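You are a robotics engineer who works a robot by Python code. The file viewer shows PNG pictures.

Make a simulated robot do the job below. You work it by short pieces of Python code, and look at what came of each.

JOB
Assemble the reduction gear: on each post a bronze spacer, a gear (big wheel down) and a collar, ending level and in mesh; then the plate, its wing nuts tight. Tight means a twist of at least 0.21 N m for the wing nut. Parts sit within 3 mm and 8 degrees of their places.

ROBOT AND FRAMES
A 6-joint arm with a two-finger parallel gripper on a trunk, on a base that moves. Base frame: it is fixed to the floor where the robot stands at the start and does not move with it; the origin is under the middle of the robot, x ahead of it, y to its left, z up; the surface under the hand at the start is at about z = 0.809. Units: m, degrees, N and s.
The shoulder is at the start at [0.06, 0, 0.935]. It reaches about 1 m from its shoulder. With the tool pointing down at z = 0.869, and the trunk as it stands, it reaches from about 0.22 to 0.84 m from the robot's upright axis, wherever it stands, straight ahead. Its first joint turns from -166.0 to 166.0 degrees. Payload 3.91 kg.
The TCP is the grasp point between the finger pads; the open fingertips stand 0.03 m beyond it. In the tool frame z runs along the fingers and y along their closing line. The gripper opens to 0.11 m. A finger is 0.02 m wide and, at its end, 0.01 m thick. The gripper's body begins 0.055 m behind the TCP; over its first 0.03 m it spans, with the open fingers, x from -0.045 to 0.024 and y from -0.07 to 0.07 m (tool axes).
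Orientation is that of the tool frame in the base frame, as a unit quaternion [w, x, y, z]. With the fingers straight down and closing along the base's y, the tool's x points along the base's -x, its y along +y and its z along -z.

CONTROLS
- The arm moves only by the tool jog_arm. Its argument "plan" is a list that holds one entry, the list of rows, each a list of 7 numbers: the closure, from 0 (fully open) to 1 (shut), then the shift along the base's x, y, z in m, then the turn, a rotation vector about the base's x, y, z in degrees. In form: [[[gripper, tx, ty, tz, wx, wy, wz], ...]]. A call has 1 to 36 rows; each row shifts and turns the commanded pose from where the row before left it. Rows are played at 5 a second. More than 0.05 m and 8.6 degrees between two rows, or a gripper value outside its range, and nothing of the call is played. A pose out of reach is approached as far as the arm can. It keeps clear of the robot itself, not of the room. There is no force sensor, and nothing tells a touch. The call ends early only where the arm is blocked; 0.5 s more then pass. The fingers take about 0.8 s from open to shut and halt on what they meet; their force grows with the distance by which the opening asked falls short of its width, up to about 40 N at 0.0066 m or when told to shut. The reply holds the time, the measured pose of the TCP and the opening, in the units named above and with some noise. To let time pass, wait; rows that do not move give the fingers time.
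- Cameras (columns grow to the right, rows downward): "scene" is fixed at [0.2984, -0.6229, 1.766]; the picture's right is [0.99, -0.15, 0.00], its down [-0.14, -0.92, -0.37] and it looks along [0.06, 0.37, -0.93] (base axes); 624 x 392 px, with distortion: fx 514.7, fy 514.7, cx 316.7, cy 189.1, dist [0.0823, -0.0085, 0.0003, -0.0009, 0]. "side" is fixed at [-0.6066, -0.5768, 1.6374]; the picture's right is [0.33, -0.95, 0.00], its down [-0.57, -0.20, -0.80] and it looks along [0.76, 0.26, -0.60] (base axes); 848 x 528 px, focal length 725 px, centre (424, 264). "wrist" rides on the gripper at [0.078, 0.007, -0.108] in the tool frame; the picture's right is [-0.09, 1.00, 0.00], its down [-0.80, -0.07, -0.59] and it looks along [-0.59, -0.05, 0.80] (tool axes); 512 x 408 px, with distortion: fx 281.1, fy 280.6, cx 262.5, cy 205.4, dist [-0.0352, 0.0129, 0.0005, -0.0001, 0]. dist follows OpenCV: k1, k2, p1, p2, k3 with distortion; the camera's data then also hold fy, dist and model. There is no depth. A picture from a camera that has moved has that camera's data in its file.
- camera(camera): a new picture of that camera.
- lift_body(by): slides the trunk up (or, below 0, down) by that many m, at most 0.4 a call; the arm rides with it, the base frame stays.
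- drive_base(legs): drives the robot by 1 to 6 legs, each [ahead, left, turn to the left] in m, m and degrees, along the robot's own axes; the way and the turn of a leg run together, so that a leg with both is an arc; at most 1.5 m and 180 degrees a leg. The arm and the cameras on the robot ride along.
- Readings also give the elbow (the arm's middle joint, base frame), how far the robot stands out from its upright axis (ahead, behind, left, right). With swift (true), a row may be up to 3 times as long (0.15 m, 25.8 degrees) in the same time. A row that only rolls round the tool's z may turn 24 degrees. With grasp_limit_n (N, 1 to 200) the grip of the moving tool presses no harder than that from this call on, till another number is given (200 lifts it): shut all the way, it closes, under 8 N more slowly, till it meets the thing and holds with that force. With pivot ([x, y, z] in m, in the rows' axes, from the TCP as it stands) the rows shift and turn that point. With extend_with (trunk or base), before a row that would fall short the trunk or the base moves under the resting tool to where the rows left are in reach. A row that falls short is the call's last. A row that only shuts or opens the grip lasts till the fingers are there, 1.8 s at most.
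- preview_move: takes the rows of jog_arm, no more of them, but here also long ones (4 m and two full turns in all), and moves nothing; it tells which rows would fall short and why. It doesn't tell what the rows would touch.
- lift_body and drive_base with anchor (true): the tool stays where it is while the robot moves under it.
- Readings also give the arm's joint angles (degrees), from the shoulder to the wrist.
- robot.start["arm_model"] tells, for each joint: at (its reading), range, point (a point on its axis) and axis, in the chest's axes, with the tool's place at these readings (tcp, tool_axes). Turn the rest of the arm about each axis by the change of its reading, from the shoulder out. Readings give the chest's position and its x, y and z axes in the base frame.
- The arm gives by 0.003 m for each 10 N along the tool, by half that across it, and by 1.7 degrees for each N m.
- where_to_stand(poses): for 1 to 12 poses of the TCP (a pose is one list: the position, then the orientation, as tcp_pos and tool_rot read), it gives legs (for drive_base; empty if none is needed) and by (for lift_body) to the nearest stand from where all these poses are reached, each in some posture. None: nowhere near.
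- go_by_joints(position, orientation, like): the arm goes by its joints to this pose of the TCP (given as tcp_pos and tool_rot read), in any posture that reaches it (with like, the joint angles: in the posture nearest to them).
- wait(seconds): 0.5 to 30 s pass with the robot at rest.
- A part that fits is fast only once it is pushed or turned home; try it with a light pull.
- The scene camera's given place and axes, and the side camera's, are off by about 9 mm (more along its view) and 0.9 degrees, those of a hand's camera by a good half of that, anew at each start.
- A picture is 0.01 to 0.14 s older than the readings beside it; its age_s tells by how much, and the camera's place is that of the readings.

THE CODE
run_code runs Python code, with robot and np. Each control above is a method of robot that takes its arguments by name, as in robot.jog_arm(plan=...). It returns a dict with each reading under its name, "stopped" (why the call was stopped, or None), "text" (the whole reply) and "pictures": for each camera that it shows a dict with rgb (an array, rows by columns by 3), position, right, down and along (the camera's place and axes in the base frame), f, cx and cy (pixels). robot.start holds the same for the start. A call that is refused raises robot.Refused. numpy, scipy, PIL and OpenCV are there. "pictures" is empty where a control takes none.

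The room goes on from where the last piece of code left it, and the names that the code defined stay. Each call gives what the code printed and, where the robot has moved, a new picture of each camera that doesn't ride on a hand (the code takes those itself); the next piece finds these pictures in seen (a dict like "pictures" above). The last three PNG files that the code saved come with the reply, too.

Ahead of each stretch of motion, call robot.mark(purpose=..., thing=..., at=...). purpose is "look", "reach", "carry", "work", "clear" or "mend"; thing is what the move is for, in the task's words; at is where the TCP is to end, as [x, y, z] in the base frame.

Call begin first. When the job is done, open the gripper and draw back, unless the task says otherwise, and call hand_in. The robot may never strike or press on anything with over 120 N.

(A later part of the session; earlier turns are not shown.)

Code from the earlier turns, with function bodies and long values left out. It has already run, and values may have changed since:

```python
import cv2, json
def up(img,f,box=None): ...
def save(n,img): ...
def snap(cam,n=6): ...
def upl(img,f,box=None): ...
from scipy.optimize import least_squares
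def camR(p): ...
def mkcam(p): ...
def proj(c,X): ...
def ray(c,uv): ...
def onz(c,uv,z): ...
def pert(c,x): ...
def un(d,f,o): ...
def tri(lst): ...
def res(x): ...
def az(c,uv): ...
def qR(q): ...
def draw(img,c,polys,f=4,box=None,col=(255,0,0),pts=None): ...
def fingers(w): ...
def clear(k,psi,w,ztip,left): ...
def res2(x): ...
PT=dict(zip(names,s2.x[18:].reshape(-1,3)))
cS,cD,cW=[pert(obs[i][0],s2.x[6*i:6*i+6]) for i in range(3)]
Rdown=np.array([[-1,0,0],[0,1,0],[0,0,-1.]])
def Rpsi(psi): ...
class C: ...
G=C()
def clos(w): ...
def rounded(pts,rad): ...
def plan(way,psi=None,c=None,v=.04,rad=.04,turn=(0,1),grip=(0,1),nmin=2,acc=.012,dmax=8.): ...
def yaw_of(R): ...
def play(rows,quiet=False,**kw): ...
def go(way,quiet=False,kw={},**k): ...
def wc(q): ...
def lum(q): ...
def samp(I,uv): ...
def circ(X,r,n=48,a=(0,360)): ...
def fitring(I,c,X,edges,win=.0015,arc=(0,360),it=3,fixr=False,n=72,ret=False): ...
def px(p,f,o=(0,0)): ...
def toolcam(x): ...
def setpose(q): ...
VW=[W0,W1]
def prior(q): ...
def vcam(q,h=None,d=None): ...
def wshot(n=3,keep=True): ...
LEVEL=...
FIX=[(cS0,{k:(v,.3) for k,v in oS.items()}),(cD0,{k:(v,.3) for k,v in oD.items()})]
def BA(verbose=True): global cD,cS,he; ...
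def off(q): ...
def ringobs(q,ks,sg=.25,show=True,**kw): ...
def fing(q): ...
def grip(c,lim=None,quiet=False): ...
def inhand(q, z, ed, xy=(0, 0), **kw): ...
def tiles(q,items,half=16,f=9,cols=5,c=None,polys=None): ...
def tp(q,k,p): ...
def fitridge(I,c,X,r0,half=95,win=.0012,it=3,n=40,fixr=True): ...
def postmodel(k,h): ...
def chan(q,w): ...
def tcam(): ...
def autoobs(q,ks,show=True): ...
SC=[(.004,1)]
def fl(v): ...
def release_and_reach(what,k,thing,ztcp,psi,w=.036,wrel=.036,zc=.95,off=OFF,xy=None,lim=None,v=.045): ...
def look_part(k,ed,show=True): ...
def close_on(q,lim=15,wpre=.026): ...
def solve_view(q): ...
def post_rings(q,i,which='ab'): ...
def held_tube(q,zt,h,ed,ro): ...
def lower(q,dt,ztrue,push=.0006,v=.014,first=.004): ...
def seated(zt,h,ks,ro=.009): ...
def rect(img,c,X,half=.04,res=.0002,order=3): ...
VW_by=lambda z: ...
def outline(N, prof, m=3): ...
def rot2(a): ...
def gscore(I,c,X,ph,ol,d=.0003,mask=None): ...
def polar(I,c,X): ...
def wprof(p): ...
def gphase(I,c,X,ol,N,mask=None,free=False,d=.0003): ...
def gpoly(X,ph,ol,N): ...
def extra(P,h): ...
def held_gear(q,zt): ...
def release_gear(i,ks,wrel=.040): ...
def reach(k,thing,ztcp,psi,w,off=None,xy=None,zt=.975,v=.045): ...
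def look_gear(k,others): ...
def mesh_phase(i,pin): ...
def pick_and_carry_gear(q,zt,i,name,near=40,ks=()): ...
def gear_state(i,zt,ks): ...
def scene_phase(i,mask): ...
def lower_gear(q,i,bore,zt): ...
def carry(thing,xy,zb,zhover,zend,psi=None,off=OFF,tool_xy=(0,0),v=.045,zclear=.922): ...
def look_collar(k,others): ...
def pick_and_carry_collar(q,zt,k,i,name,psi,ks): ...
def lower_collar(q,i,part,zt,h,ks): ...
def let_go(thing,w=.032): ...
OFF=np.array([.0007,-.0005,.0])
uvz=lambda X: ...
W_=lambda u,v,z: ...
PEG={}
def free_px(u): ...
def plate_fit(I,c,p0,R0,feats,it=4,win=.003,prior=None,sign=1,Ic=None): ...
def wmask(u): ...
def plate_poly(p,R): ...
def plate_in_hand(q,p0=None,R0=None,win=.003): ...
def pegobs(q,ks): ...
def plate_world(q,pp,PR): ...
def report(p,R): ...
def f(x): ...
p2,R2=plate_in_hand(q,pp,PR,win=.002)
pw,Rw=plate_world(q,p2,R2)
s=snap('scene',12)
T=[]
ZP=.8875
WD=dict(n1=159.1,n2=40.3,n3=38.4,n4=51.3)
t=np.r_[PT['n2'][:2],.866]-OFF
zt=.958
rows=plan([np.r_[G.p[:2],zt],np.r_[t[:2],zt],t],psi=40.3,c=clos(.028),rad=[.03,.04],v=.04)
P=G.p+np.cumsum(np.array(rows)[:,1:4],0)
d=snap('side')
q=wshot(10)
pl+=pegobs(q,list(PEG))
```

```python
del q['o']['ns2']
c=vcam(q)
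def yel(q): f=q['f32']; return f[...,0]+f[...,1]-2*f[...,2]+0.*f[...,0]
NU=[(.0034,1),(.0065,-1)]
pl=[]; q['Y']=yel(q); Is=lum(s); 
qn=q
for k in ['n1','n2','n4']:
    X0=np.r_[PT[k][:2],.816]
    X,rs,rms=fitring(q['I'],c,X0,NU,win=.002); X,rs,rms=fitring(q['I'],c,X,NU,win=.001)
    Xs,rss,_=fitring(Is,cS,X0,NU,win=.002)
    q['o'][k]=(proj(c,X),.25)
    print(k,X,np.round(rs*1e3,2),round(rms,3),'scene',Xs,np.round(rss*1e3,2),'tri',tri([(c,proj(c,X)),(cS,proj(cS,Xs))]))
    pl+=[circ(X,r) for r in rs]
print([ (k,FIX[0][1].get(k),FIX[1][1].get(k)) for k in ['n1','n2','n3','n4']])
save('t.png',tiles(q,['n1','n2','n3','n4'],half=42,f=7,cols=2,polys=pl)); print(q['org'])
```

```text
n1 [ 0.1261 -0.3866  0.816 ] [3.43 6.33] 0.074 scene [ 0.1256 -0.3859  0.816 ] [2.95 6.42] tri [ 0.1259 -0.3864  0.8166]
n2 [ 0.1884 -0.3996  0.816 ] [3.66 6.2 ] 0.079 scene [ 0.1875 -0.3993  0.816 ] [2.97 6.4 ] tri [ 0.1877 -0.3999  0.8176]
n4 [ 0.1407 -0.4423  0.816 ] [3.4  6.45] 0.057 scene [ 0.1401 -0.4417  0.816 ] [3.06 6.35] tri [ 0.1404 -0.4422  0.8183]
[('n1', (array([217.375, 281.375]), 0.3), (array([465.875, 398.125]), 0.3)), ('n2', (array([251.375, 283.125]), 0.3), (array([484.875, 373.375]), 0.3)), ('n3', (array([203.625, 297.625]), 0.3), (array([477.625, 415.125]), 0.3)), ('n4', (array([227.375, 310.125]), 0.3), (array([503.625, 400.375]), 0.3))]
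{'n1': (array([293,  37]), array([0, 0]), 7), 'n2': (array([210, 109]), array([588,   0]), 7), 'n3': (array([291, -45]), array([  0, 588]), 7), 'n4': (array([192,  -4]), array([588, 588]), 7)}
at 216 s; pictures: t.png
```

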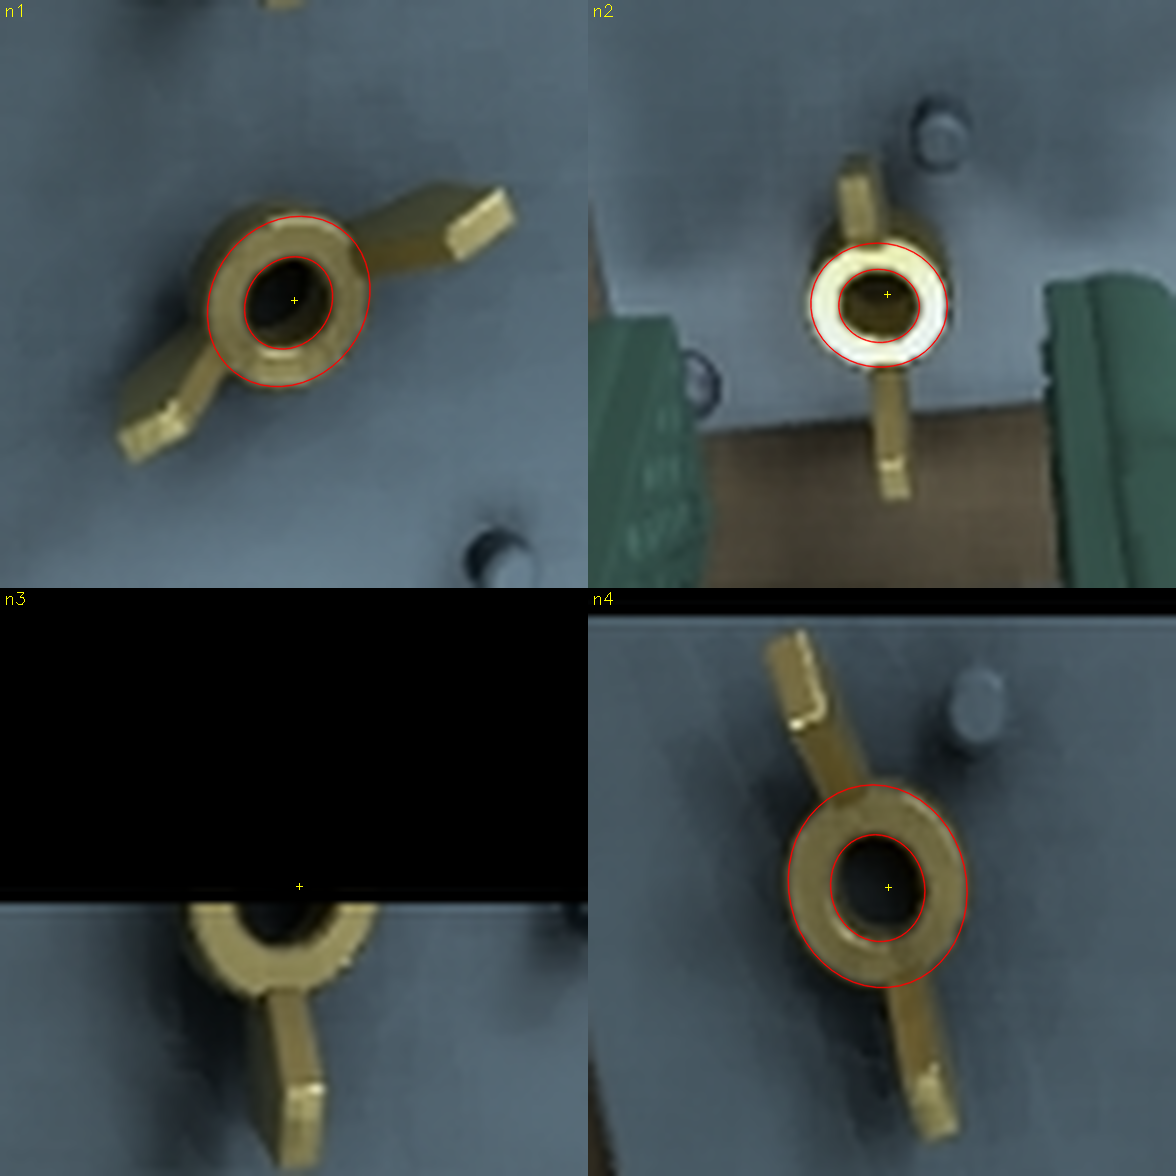

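```python
Id=lum(d0:=snap('side',12))
print(LEVEL)
for k in ['n1','n3']:
    X0=np.r_[PT[k][:2],.816]; Xd,rsd,rms=fitring(Id,cD,X0,NU,win=.002); print(k,proj(cD,Xd),FIX[1][1][k],np.round(rsd*1e3,2))
for k in ['n1','n2','n3','n4']:
    X0=np.r_[PT[k][:2],.816]; Xs,rss,_=fitring(Is,cS,X0,NU,win=.002); FIX[0][1][k]=(proj(cS,Xs),.15)
if not any('n1' in l for l in LEVEL): LEVEL.append(['n1','n2','n3','n4'])
VW[:]=[v for v in VW if v['o']]
import time; t0=time.time(); print(len(VW))
BA(); print(time.time()-t0)
print({k:PT[k] for k in ['n1','n2','n3','n4','A','B','C','D']})
c=vcam(q)
def tp(k,p): o,t,f=q['org'][k]; return (np.array(p)-t+.5)/f-.5+o
ob={'n1':[((507,201),1,0),((126,451),-1,0),((454,250),1,1),((179,412),-1,1)],'n4':[((783,637),-1,0),((938,1135),1,0),((808,718),-1,1),((925,1075),1,1)],'n2':[((852,178),-1,0),((895,497),1,0),((891,465),1,1)]}
def f(x):
    r=[]
    for i,k in enumerate(ob):
        a=np.radians(x[4+i])
        for p,sg,j in ob[k]: r.append(proj(c,PT[k]+np.r_[sg*x[j]*np.cos(a),sg*x[j]*np.sin(a),x[2+j]])-tp(k,p))
    return np.concatenate(r)
s_=least_squares(f,[.017,.012,.008,.008,159,51,40],x_scale=[.001]*4+[1]*3); print(s_.x,np.round(s_.fun,2))
for k,p in [('n2',(940,138)),('n4',(978,705))]:
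    for z in (.811,.813):
        X=onz(c,tp(k,p),z); a=np.radians(WD[k]); dd=X-PT[k]; print(k,z,X,np.round(np.array([dd[0]*np.cos(a)+dd[1]*np.sin(a),-dd[0]*np.sin(a)+dd[1]*np.cos(a)])*1e3,1))
print(c['Rt'].T@(PT['n2']-c['pt']))
```

```text
[['g1', 'g2', 'g3', 'g4', 'g5'], ['A', 'B', 'C', 'D'], ['P1', 'P2', 'P3', 'P4', 'P5'], ['bsA', 'bsB', 'bsC', 'bsD'], ['hA', 'hB', 'hD', 'h1', 'h2', 'h3'], ['ts1', 'ts2', 'ts3', 'ns1', 'ns2', 'ns3'], ['sa', 'cc'], ['sb', 'ca'], ['sc', 'cb'], ['sd', 'ce'], ['se', 'cd']]
n1 [465.73  398.211] (array([465.875, 398.125]), 0.3) [3.28 6.03]
n3 [477.4436 415.3833] (array([477.625, 415.125]), 0.3) [3.18 5.96]
43
cost 86.5 he [ 0.0067  0.0018 -0.0058 -0.0087 -0.0009  0.0088] sd [0.0002 0.0002 0.0005 0.001  0.0009 0.0009] cam [ 0.079   0.0139 -0.1137] fp [0.0095 0.0008]
 view rms 0.03 max 0.05 true-cmd [ 1.18 -0.54 -0.37] -tcp [-0.18 -0.1   1.19] -cam [-0.88  0.41 -0.05] rot-cmd [ 0.16  0.19 -0.05]
 view rms 0.08 max 0.12 true-cmd [ 0.28 -1.27 -0.2 ] -tcp [ 0.51  0.32 -0.14] -cam [-0.87  0.5  -0.41] rot-cmd [ 0.09  0.11 -0.02]
 view rms 0.10 max 0.19 true-cmd [ 1.1  -0.84 -0.46] -tcp [-1.13  1.52  0.34] -cam [-0.19 -0.08 -0.42] rot-cmd [0.08 0.16 0.05]
 view rms 0.05 max 0.11 true-cmd [ 1.14 -0.7  -0.86] -tcp [-0.13  0.08  1.14] -cam [-0.36  0.2  -0.03] rot-cmd [-0.09  0.07  0.27]
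 view rms 0.10 max 0.18 true-cmd [ 1.14 -0.54 -0.13] -tcp [-0.41  0.54  0.57] -cam [ 0.1  -0.39 -0.38] rot-cmd [ 0.1   0.08 -0.01]
 view rms 0.08 max 0.18 true-cmd [ 0.62 -0.94 -0.76] -tcp [-1.41  1.44  0.54] -cam [-0.78  0.02 -0.13] rot-cmd [ 0.11  0.1  -0.23]
28.42992854118347
{'n1': array([ 0.1256, -0.3864,  0.8161]), 'n2': array([ 0.1876, -0.3995,  0.8161]), 'n3': array([ 0.0987, -0.4126,  0.8161]), 'n4': array([ 0.14  , -0.442 ,  0.8161]), 'A': array([ 0.3502, -0.1543,  0.8972]), 'B': array([ 0.4125, -0.2272,  0.8973]), 'C': array([ 0.2424, -0.3726,  0.8974]), 'D': array([ 0.1801, -0.2997,  0.8973])}
[  0.0157   0.0112   0.0082   0.0093 158.5074  51.2062  40.2689] [ 0.31  0.43 -0.07 -0.6   0.13 -0.8   0.23  0.81  0.17  0.16  0.52  0.06 -0.04  0.16 -0.69 -0.17  0.22 -0.15  0.27  0.23 -0.01 -0.35]
n2 0.811 [ 0.1731 -0.4028  0.811 ] [-13.2   6.9]
n2 0.813 [ 0.1725 -0.4032  0.813 ] [-13.9   7. ]
n4 0.811 [ 0.1268 -0.4422  0.811 ] [-8.4 10.2]
n4 0.813 [ 0.1267 -0.4421  0.813 ] [-8.4 10.3]
[-0.0003 -0.      0.0492]
at 216 s; pictures: none, as the robot has not moved
```

```python
WD.update(n1=158.5,n4=51.2)
go([G.p+[0,0,-.0247]],c=clos(.022),v=.012,acc=.006)
play([[1.,0,0,0,0,0,0]],grasp_limit_n=20)
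q=wshot(6); 
X,rs,rms=inhand(q,.0245,NU,win=.002); print(np.round(X*1e3,2),np.round(rs*1e3,2),rms)
tc=tcam(); 
save('w.png',draw(q['rgb'],tc,[circ(Rdown@X,r) for r in rs],f=8,box=(190,120,310,240)))
d=snap('side'); save('d.png',upl(d['rgb'],11,(440,320,530,410)))
```

```text
t 217.6 n 5 cmd [ 0.1869 -0.3988  0.8413] 40.3 err mm [ 0.73 -0.77 -0.5 ] rot [-0.04  0.11 -0.06] w 0.0213 j [63.2, 31.6, 0.0, 101.2, -0.3, 47.1, -103.2] chest z 0.9345 
t 218.5 n 1 cmd [ 0.1869 -0.3988  0.8413] 40.3 err mm [ 0.33 -0.07 -0.8 ] rot [ 0.07  0.15 -0.06] w 0.0117 j [63.2, 31.8, 0.0, 101.1, -0.2, 47.3, -103.3] chest z 0.9345 
[-0.57  0.29 24.5 ] [3.5  5.82] 0.14369274256942344
at 219 s; pictures: scene, side, w.png, d.png
```

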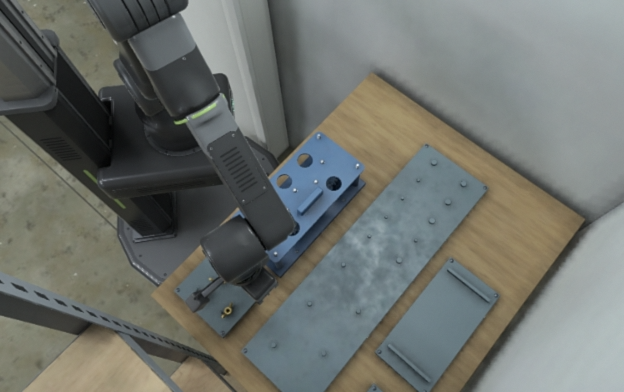

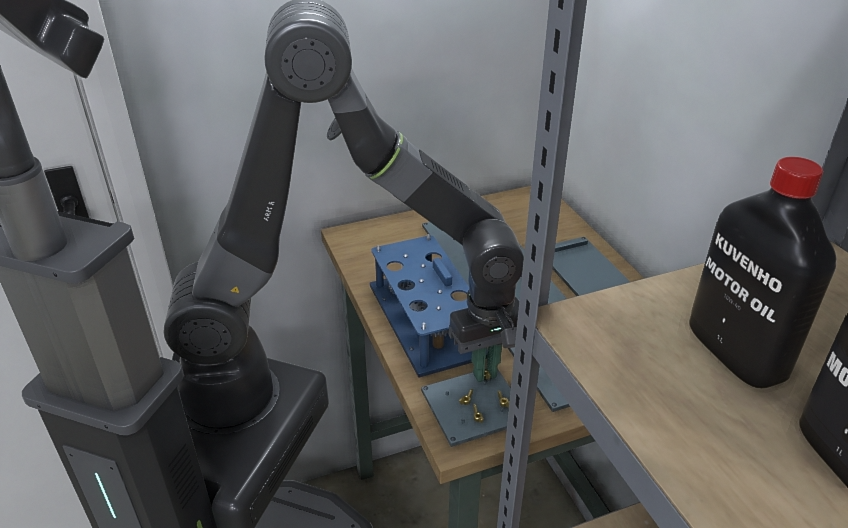

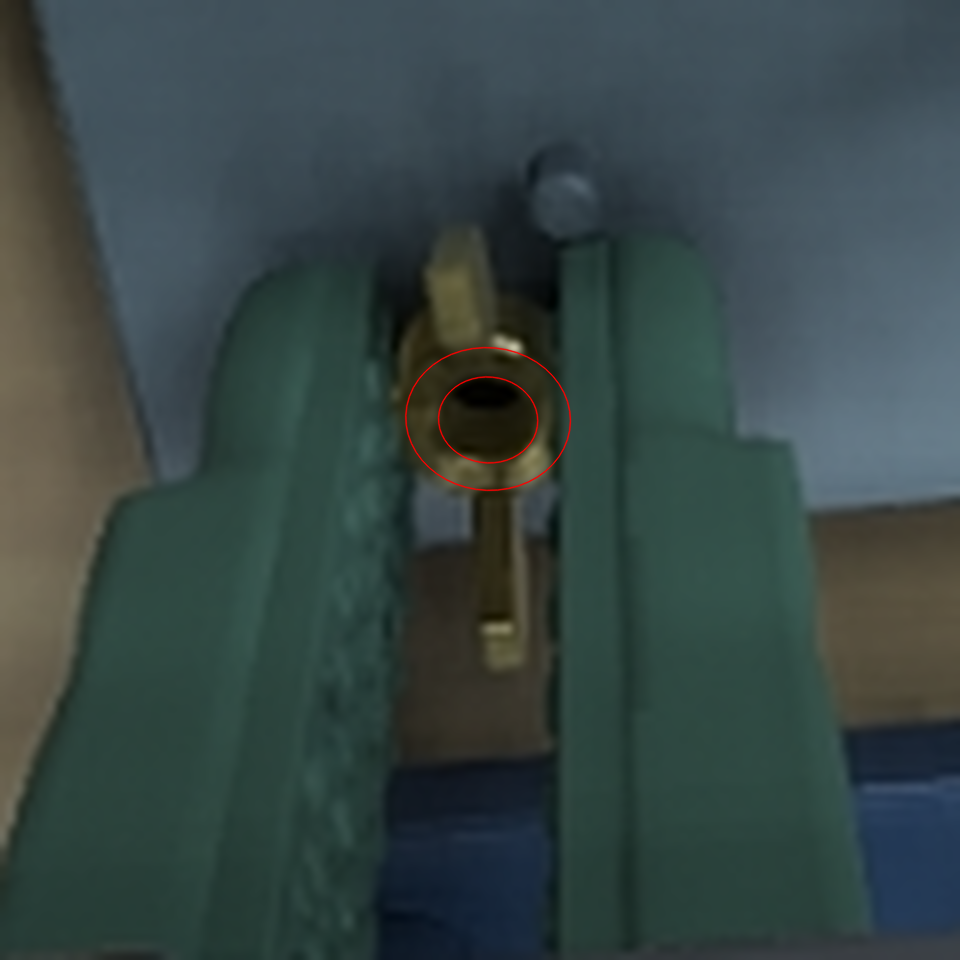

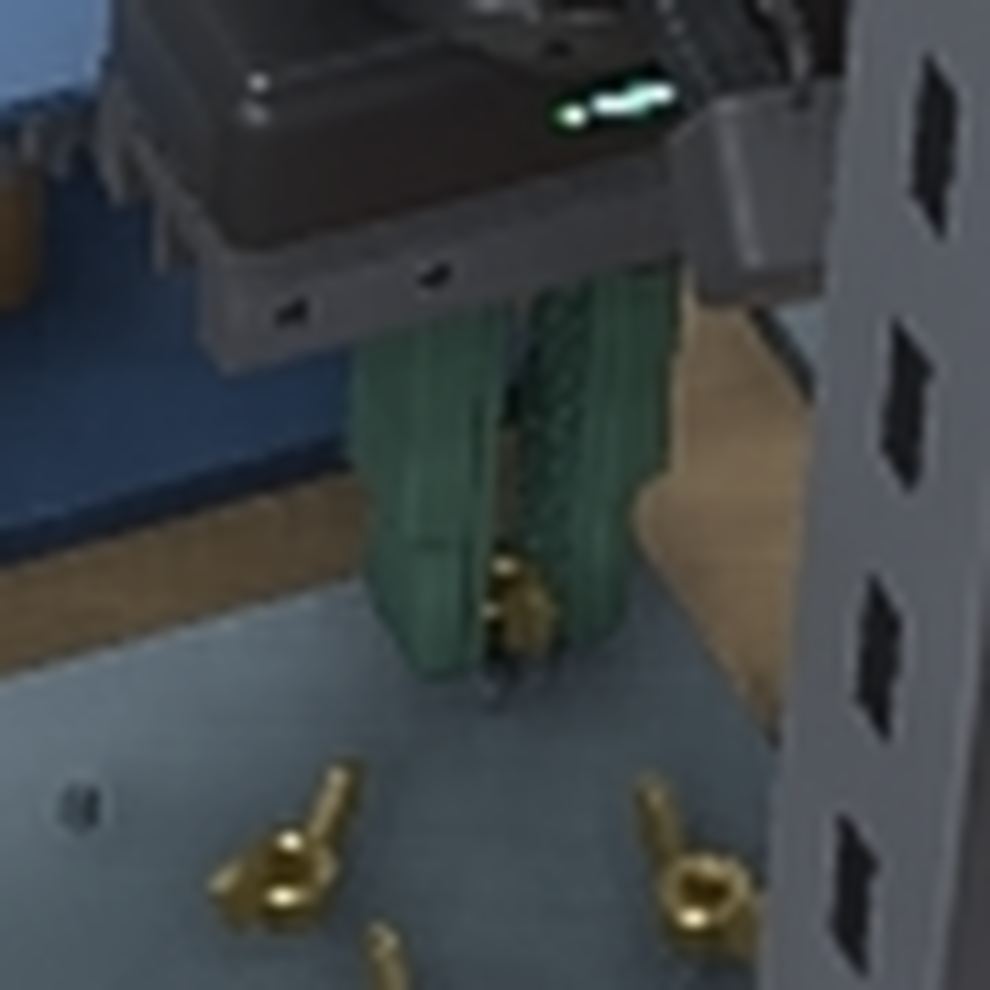

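```python
def nut_wire(p,yaw,R=None):
    # p: centre of the hub top; yaw: wing direction (deg)
    a=np.radians(yaw); e=np.array([np.cos(a),np.sin(a),0]); n=np.array([-np.sin(a),np.cos(a),0]); z=np.array([0,0,1.]); L=[]
    L+= [circ(np.zeros(3),.0064),circ(np.zeros(3),.0034),circ(-.008*z,.0064)]
    for sg in (1,-1):
        for t in (.0014,-.0014):
            L.append([sg*r*e+t*n+h*z for r,h in [(.0058,0),(.0112,.0093),(.0158,.0082),(.016,.001),(.0064,-.007)]])
        for r,h in [(.0112,.0093),(.0158,.0082)]: L.append([sg*r*e+t*n+h*z for t in (.0014,-.0014)])
    return [np.array(l)@(np.eye(3) if R is None else R).T+p for l in L]
qg=q
psi=106.
t=np.r_[PT['C'][:2],.9385]-OFF-Rpsi(psi)@np.r_[-.0005,0,0]
robot.mark(purpose='carry',thing='wing nut',at=fl([t[0],t[1],.926]))
zt=.956
rows=plan([np.r_[G.p[:2],zt],np.r_[t[:2],zt],t],psi=psi,rad=[.028,.018],v=.024,turn=(.08,.97),dmax=8.4)
P=G.p+np.cumsum(np.array(rows)[:,1:4],0); print(np.round(np.c_[[uvz(p) for p in P],np.array(rows)[:,6]],3))
print(robot.preview_move(plan=[rows])['text'])
play(rows)
q=wshot(6); c=vcam(q)
save('w.png',upl(q['rgb'],2))
save('w2.png',draw(q['rgb'],c,nut_wire(c['pt']+c['Rt']@np.array([-.0005,0,.0245]),yaw_of(c['Rt']))+[circ(PT['C'],.002),circ(np.r_[PT['C'][:2],ZP],.003)],f=8,box=(190,100,310,220)))
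```

```text
[[-0.171 -0.032  0.847  0.   ]
 [-0.171 -0.032  0.865  4.171]
 [-0.171 -0.032  0.884  7.667]
 [-0.171 -0.032  0.902  7.667]
 [-0.171 -0.032  0.92   7.667]
 [-0.17  -0.032  0.938  7.667]
 [-0.16  -0.035  0.952  7.667]
 [-0.143 -0.039  0.956  7.667]
 [-0.125 -0.044  0.956  7.667]
 [-0.113 -0.047  0.944  7.557]
 [-0.112 -0.048  0.938  0.304]]
every row is in reach
t 221.2 n 11 cmd [ 0.2418 -0.3725  0.9385] 106.0 err mm [ 1.61 -2.06 -1.  ] rot [-0.32 -0.05  0.26] w 0.0116 j [54.9, 21.8, 0.0, 95.6, -0.2, 62.4, -161.0] chest z 0.9345
at 221 s; pictures: scene, side, w.png, w2.png
```

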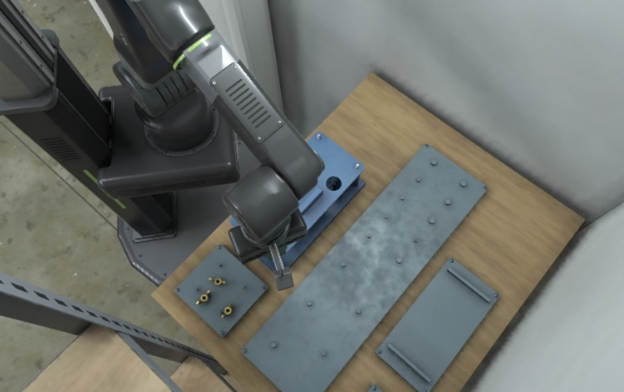

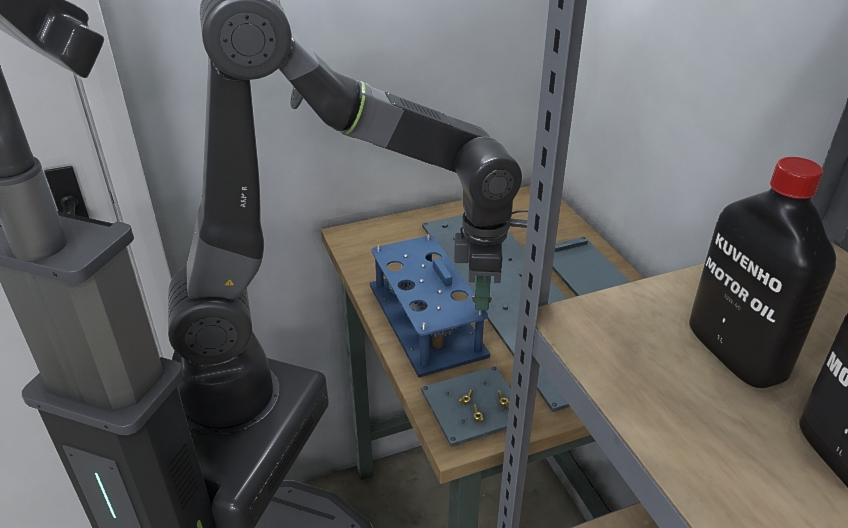

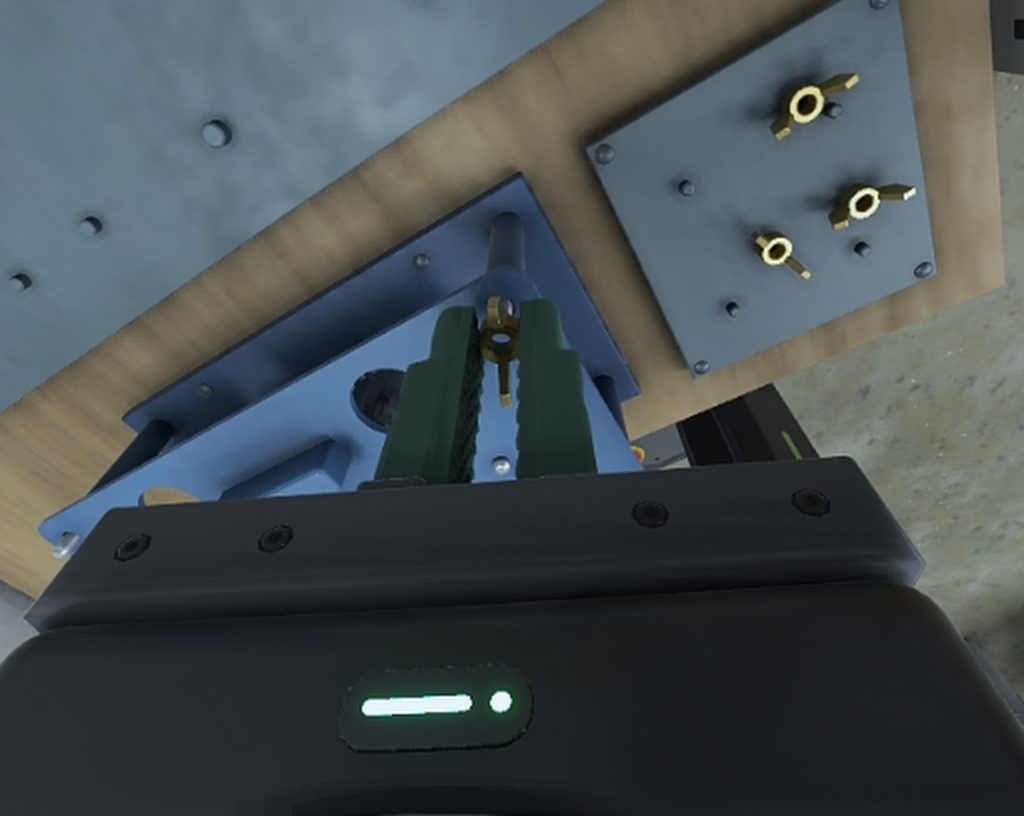

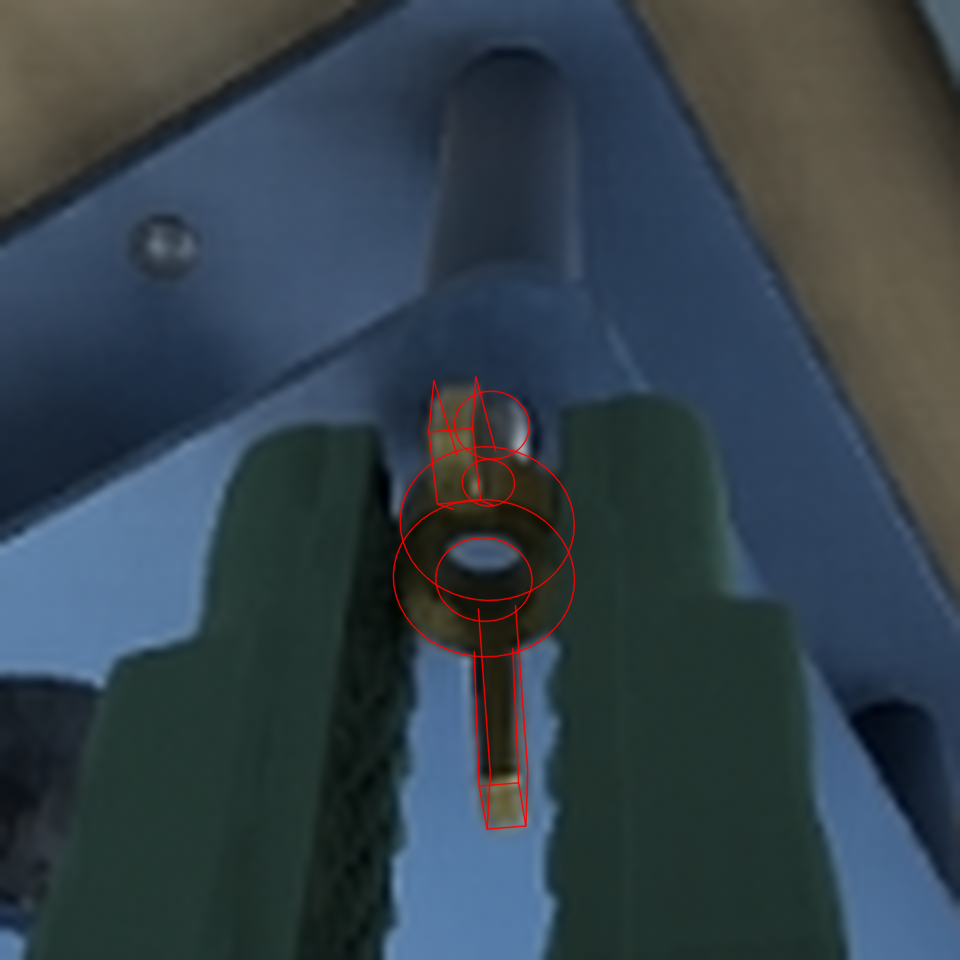

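```python
def nutobs(q,ks):
    c=vcam(q); pl=[]
    for k in ks:
        u=proj(c,PT[k])
        if not(12<u[0]<500 and 12<u[1]<225): continue
        X,rs,rms=fitring(q['I'],c,PT[k],NU,win=.002); X,rs,rms=fitring(q['I'],c,X,NU,win=.001); q['o'][k]=(proj(c,X),.25); pl+=[circ(X,r) for r in rs]
        print(k,np.round(rs*1e3,2),round(rms,3),np.round((X-PT[k])*1e3,2))
    return pl
pl=autoobs(q,['bsB','bsC','ns1','ns2','ns3'])+nutobs(q,['n1','n3','n4'])+pegobs(q,list(PEG))
solve_view(q); c=vcam(q)
nt=np.array([-.0004,0,.0245]); Xn=c['pt']+c['Rt']@(nt+[0,0,.008]); print('nut bottom - stud tip',np.round((Xn-PT['C'])*1e3,2))
save('w.png',draw(q['rgb'],c,pl+[circ(PT['B'],.002),circ(PT['P1'],.002),circ(PT['P5'],.002)],f=3,box=(0,0,512,300)))
save('w2.png',draw(q['rgb'],c,[circ(PT['C'],.002),circ(np.r_[PT['C'][:2],ZP],.003),circ(np.r_[PT['C'][:2],ZP],.0036)],f=14,box=(220,135,285,210)))
```

```text
bsB [4.08] 0.13 [-0.39  0.31  0.  ]
bsC [3.99] 0.085 [-0.23  0.67  0.  ]
ns1 [4.26] 0.065 [-0.59 -0.14  0.  ]
ns2 [4.06] 0.067 [-0.46  0.49  0.  ]
ns3 [4.13] 0.086 [-0.71  0.23  0.  ]
n1 [3.7  6.08] 0.066 [-0.16  0.4   0.  ]
n3 [3.59 6.17] 0.088 [-0.13  0.21  0.  ]
n4 [3.69 6.16] 0.071 [-0.25  0.3   0.  ]
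k1 [4.06] 0.1 [-0.14  0.19  0.  ]
k2 [2.82] 0.08 [0.28 1.08 0.  ]
k3 [2.61] 0.07 [0.31 1.32 0.  ]
view rms 0.25 true-cmd [ 1.02 -1.65 -0.73] -tcp [-0.59  0.41  0.27] rot [-0.15  0.07  0.05]
nut bottom - stud tip [ 0.3  -1.33  7.91]
at 221 s; pictures: w.png, w2.png
```

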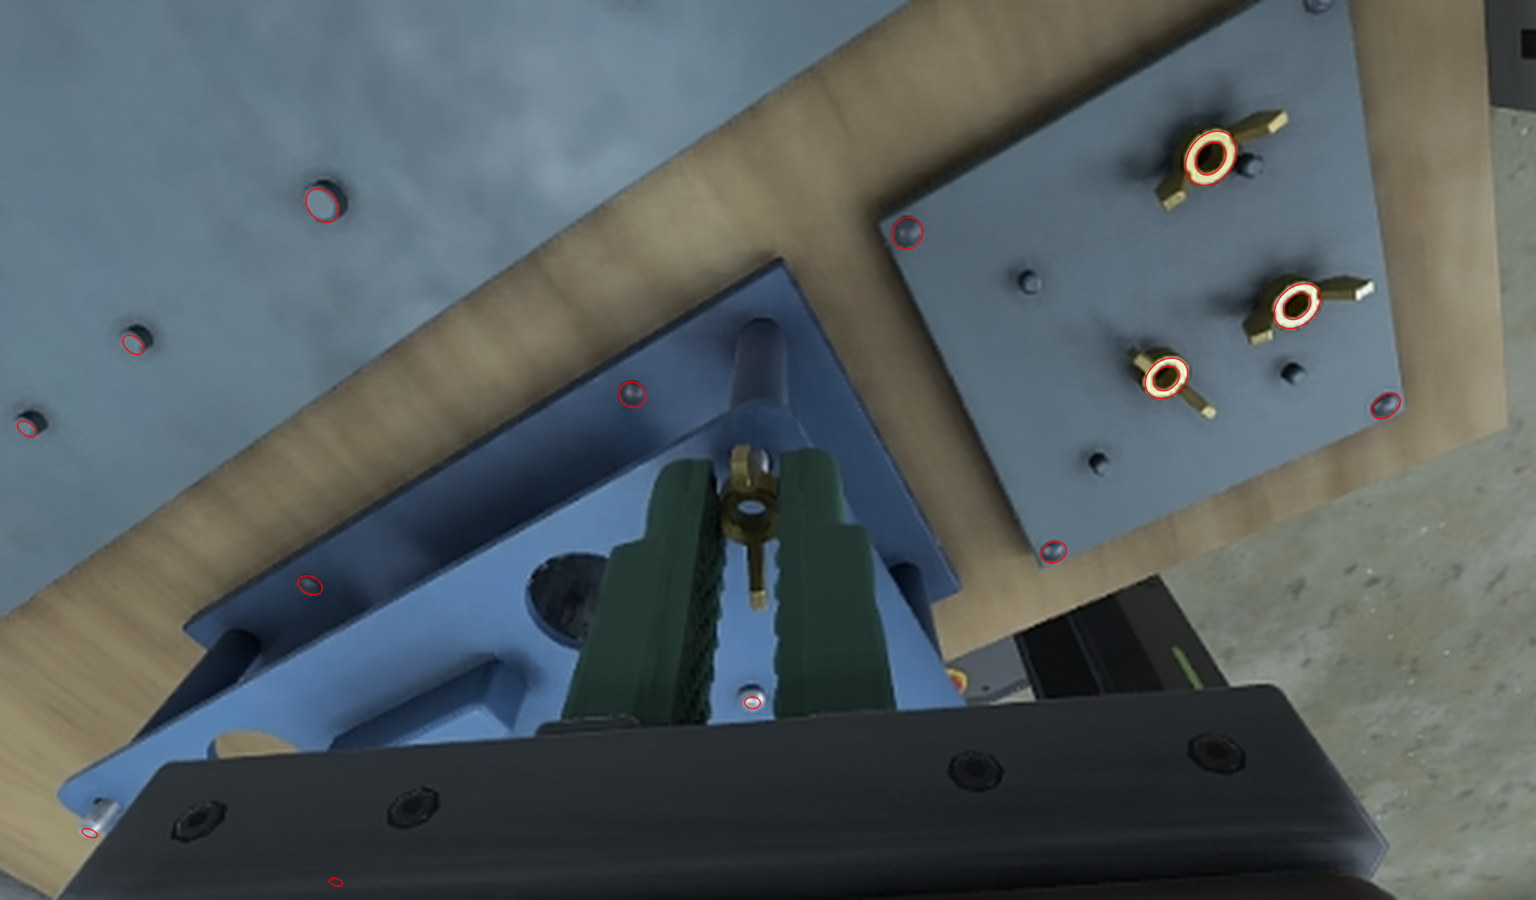

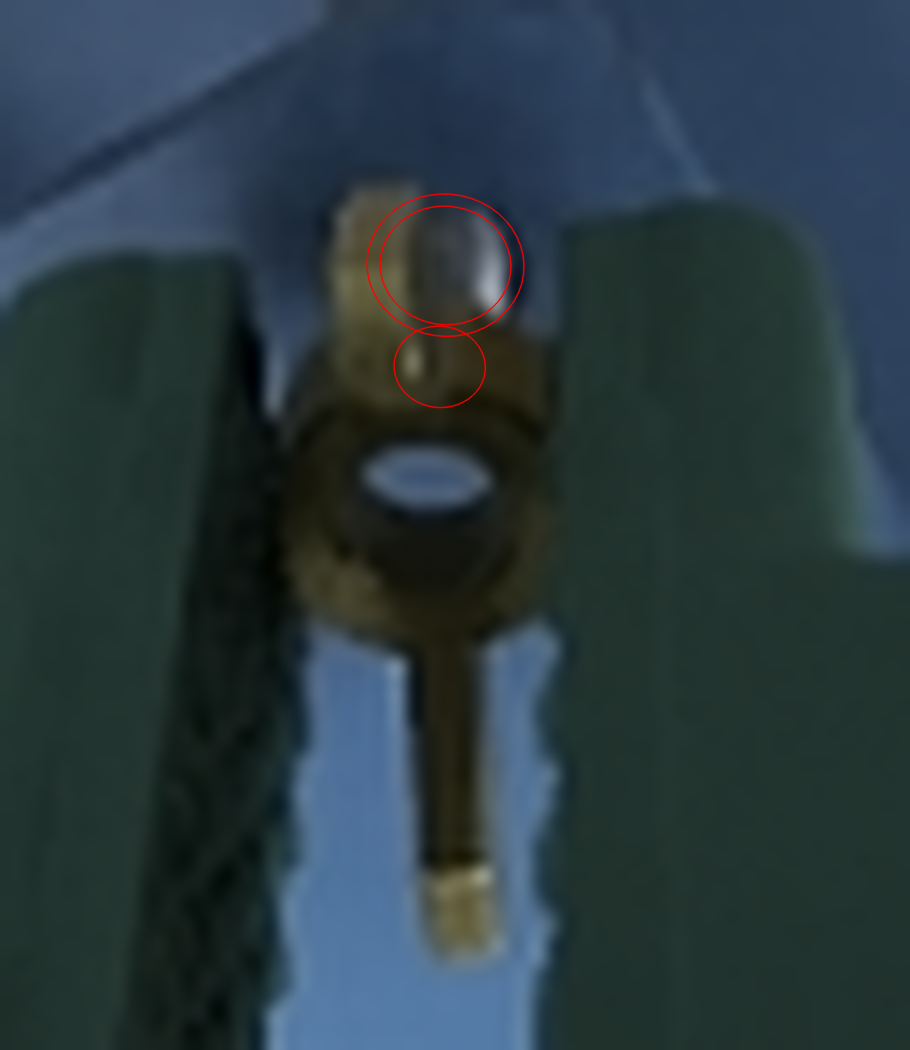

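```python
LM=dict(scr=['bsB','bsC','ns1','ns2','ns3'],nut=['n1','n3','n4'],peg=['k1'])
rows=[[1.,-.0002,.0008,-.002,0,0,0],[1.,0,.0003,-.003,0,0,0],[1.,0,0,-.0025,0,0,0],[1.,0,0,-.0015,0,0,0],[1.,0,0,-.0015,0,0,0],[1.,0,0,-.001,0,0,0]]
play(rows)
def locate(scr=(),nut=(),peg=(),n=6):
    import io,contextlib
    q=wshot(n,keep=False)
    with contextlib.redirect_stdout(io.StringIO()): q['pl']=autoobs(q,scr)+nutobs(q,nut)+pegobs(q,peg)
    print(list(q['o']),end=' '); solve_view(q); return q
q=locate(**LM); c=vcam(q)
Xn=c['pt']+c['Rt']@(nt+[0,0,.008]); print('nut bottom - stud tip',np.round((Xn-PT['C'])*1e3,2))
save('w2.png',draw(q['rgb'],c,nut_wire(c['pt']+c['Rt']@nt,yaw_of(c['Rt']))+[circ(PT['C'],.002),circ(np.r_[PT['C'][:2],ZP],.003)],f=14,box=(220,135,285,210)))
d=snap('side'); save('d.png',upl(d['rgb'],14,(450,280,515,345)))
```

```text
t 222.6 n 6 cmd [ 0.2416 -0.3714  0.927 ] 106.0 err mm [ 1.01 -0.36 -2.2 ] rot [-0.16 -0.02  0.01] w 0.0116 j [54.7, 22.6, 0.0, 96.7, -0.2, 60.6, -160.8] chest z 0.9345 
['bsB', 'bsC', 'ns1', 'ns2', 'ns3', 'n1', 'n3', 'n4', 'k1'] view rms 0.23 true-cmd [ 1.5  -1.13 -0.38] -tcp [ 0.5  -0.77  1.82] rot [-0.16  0.03  0.01]
nut bottom - stud tip [ 0.61  0.29 -3.24]
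at 223 s; pictures: scene, side, w2.png, d.png
```

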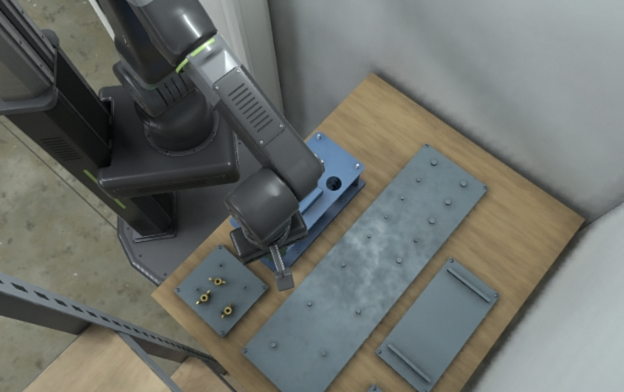

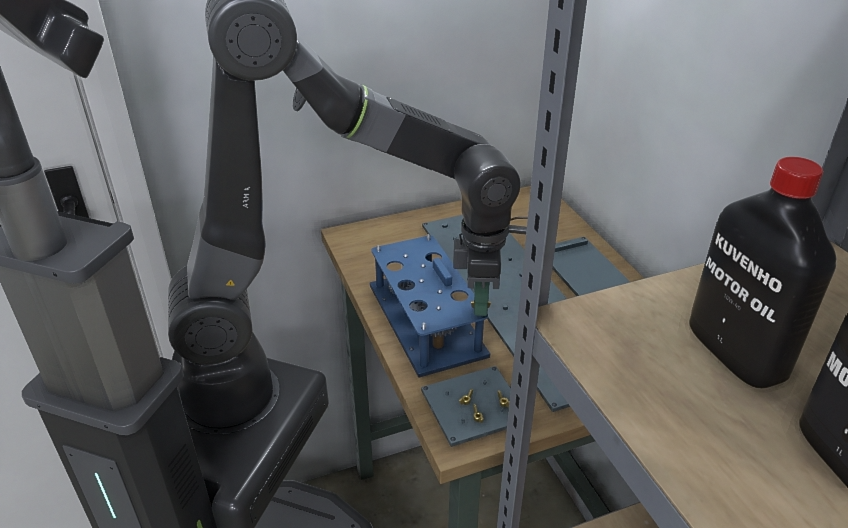

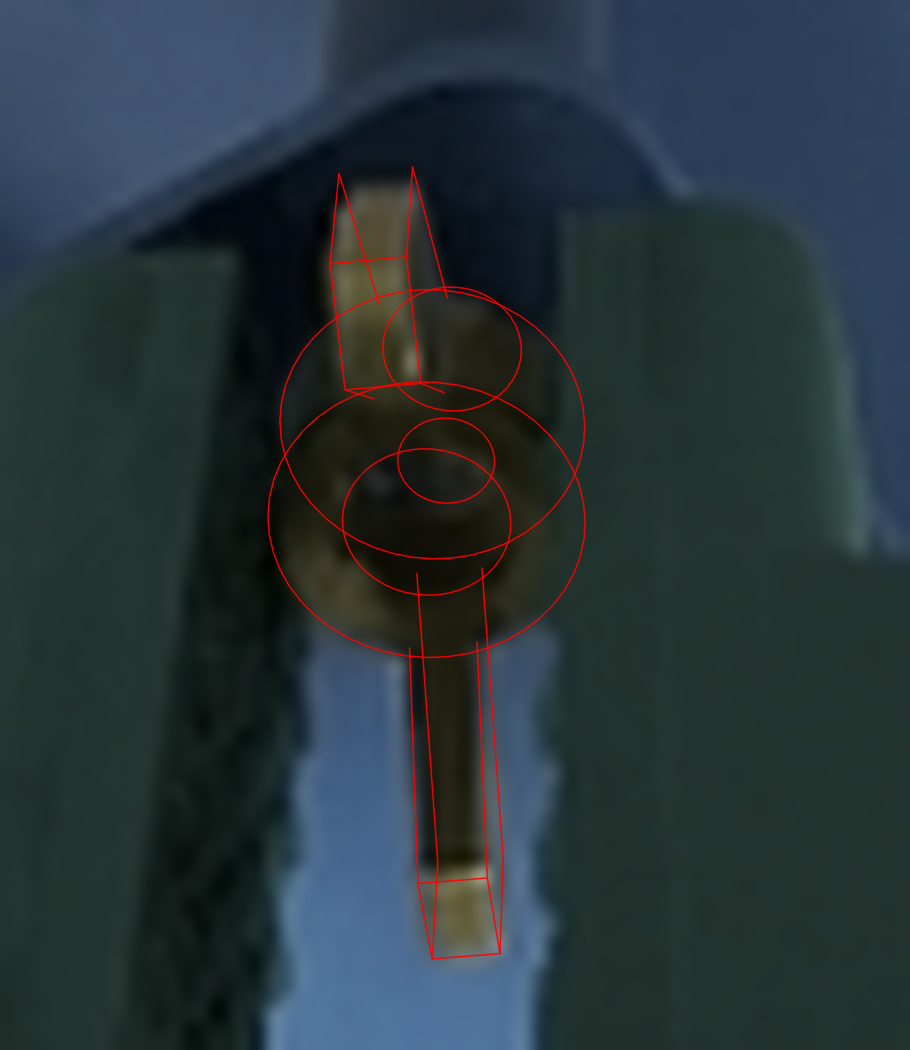

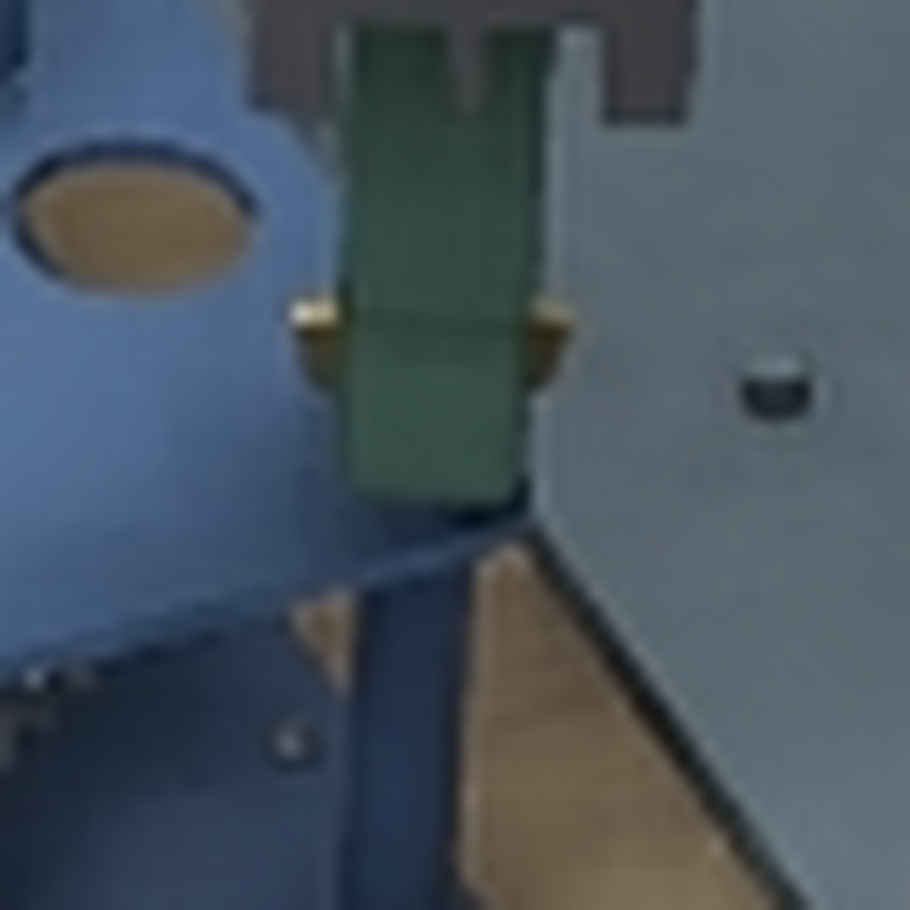

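```python
q_prev=q
play([[1.,-.0002,0,-.0013,0,0,0],[1.,0,0,-.0012,0,0,0]])
q=locate(**LM); c=vcam(q)
Xn=c['pt']+c['Rt']@(nt+[0,0,.008]); print('nut bottom - stud tip',np.round((Xn-PT['C'])*1e3,2))
save('w2.png',np.hstack([draw(z_['rgb'],vcam(z_),[],f=12,box=(225,135,280,210)) for z_ in (q_prev,q)]))
d=snap('side'); save('d.png',upl(d['rgb'],14,(450,280,515,345)))
```

```text
t 223.3 n 2 cmd [ 0.2414 -0.3714  0.9245] 106.0 err mm [ 0.11 -1.16 -1.4 ] rot [-0.16 -0.02  0.01] w 0.0117 j [54.8, 22.8, 0.0, 97.0, -0.2, 60.1, -160.8] chest z 0.9345 
['bsB', 'bsC', 'ns1', 'ns2', 'ns3', 'n1', 'n3', 'n4', 'k1'] view rms 0.23 true-cmd [ 0.94 -1.2  -0.75] -tcp [ 0.83 -0.04  0.65] rot [-0.11  0.02  0.  ]
nut bottom - stud tip [-0.14  0.24 -6.1 ]
at 223 s; pictures: scene, side, w2.png, d.png
```

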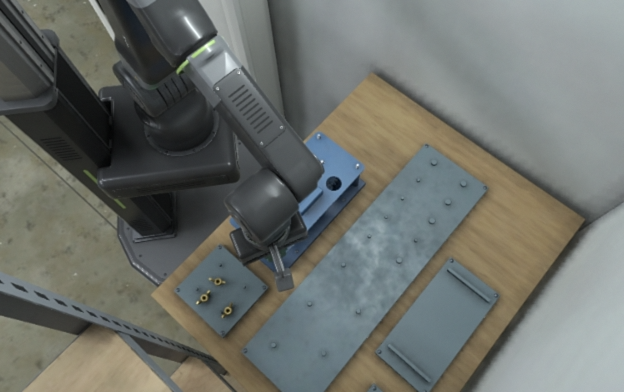

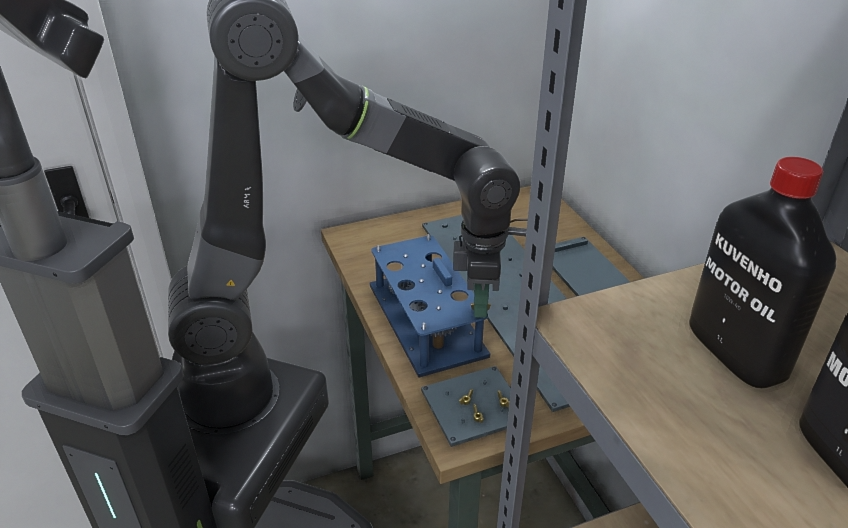

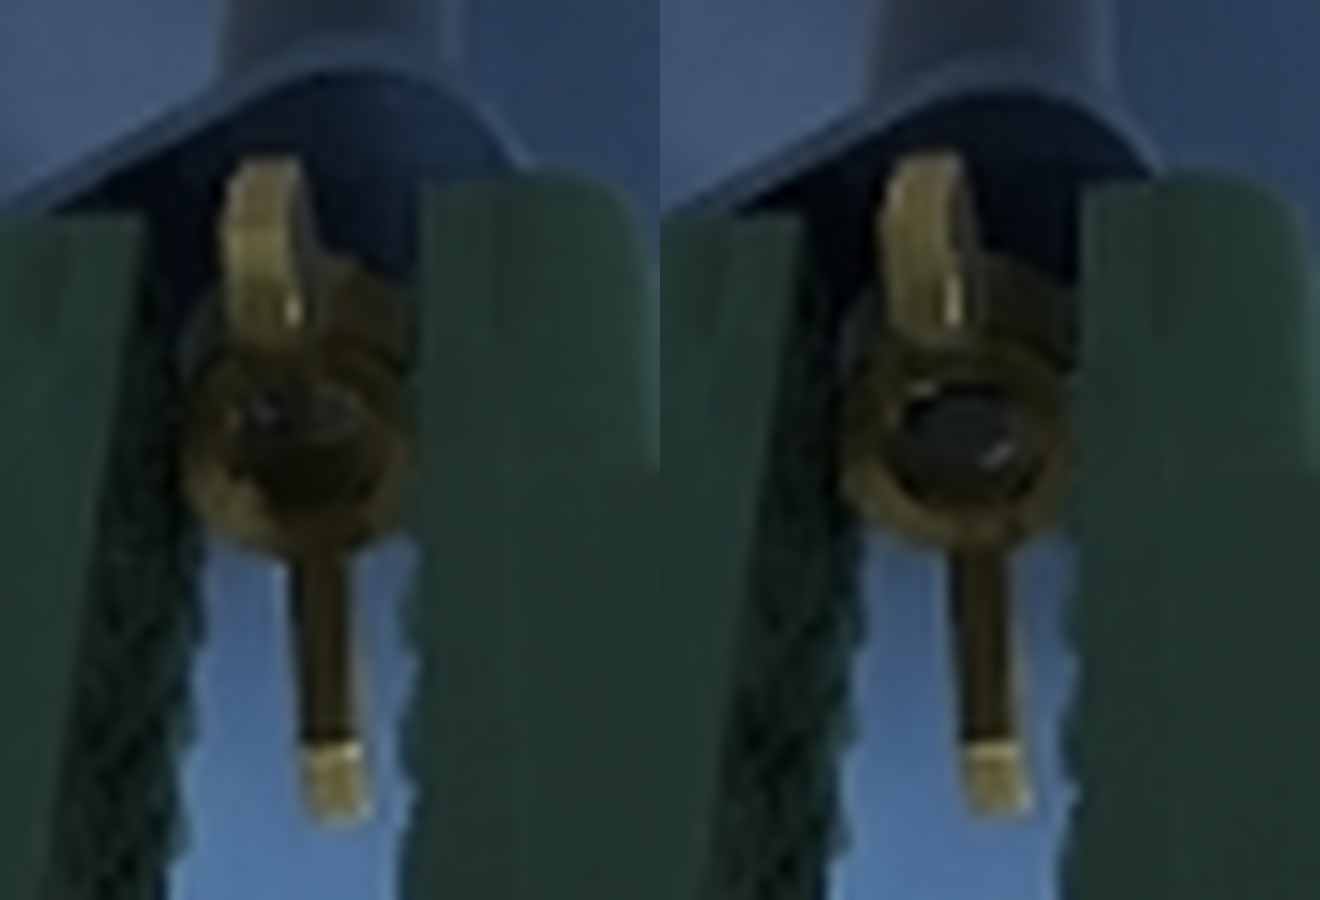

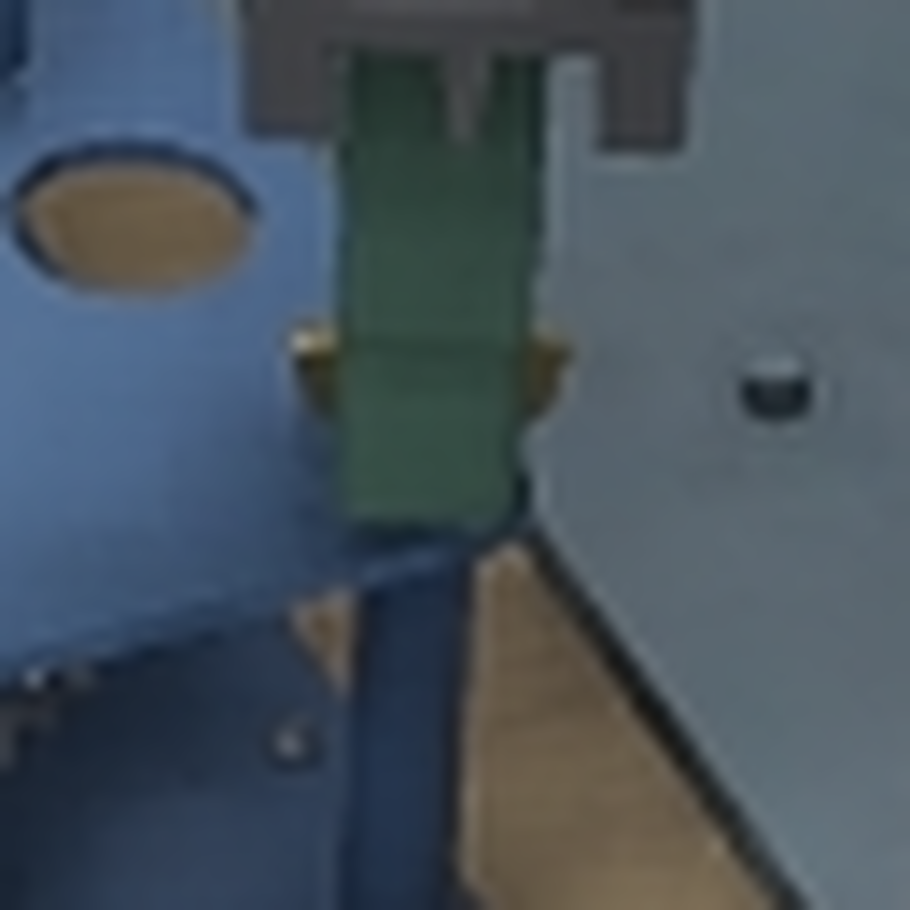

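```python
q_prev=q
play([[1.,0,0,-.0014,0,0,0],[1.,0,0,-.0012,0,0,0],[1.,0,0,-.0009,0,0,0]])
q=locate(**LM); c=vcam(q)
Xn=c['pt']+c['Rt']@(nt+[0,0,.008]); print('nut bottom - stud tip',np.round((Xn-PT['C'])*1e3,2))
save('w2.png',np.hstack([draw(z_['rgb'],vcam(z_),[],f=12,box=(225,135,280,210)) for z_ in (q_prev,q)]))
d=snap('side'); save('d.png',upl(d['rgb'],14,(450,280,515,345)))
```

```text
t 224.0 n 3 cmd [ 0.2414 -0.3714  0.921 ] 106.0 err mm [ 0.11 -1.16  2.1 ] rot [-0.16 -0.02  0.01] w 0.0116 j [54.8, 22.8, 0.0, 96.9, -0.2, 60.0, -160.8] chest z 0.9346 
['bsB', 'bsC', 'ns1', 'ns2', 'ns3', 'n1', 'n3', 'n4', 'k1'] view rms 0.23 true-cmd [ 0.97 -1.2   2.6 ] -tcp [ 0.87 -0.04  0.5 ] rot [-0.14  0.02  0.01]
nut bottom - stud tip [-0.11  0.23 -6.26]
at 224 s; pictures: scene, side, w2.png, d.png
```

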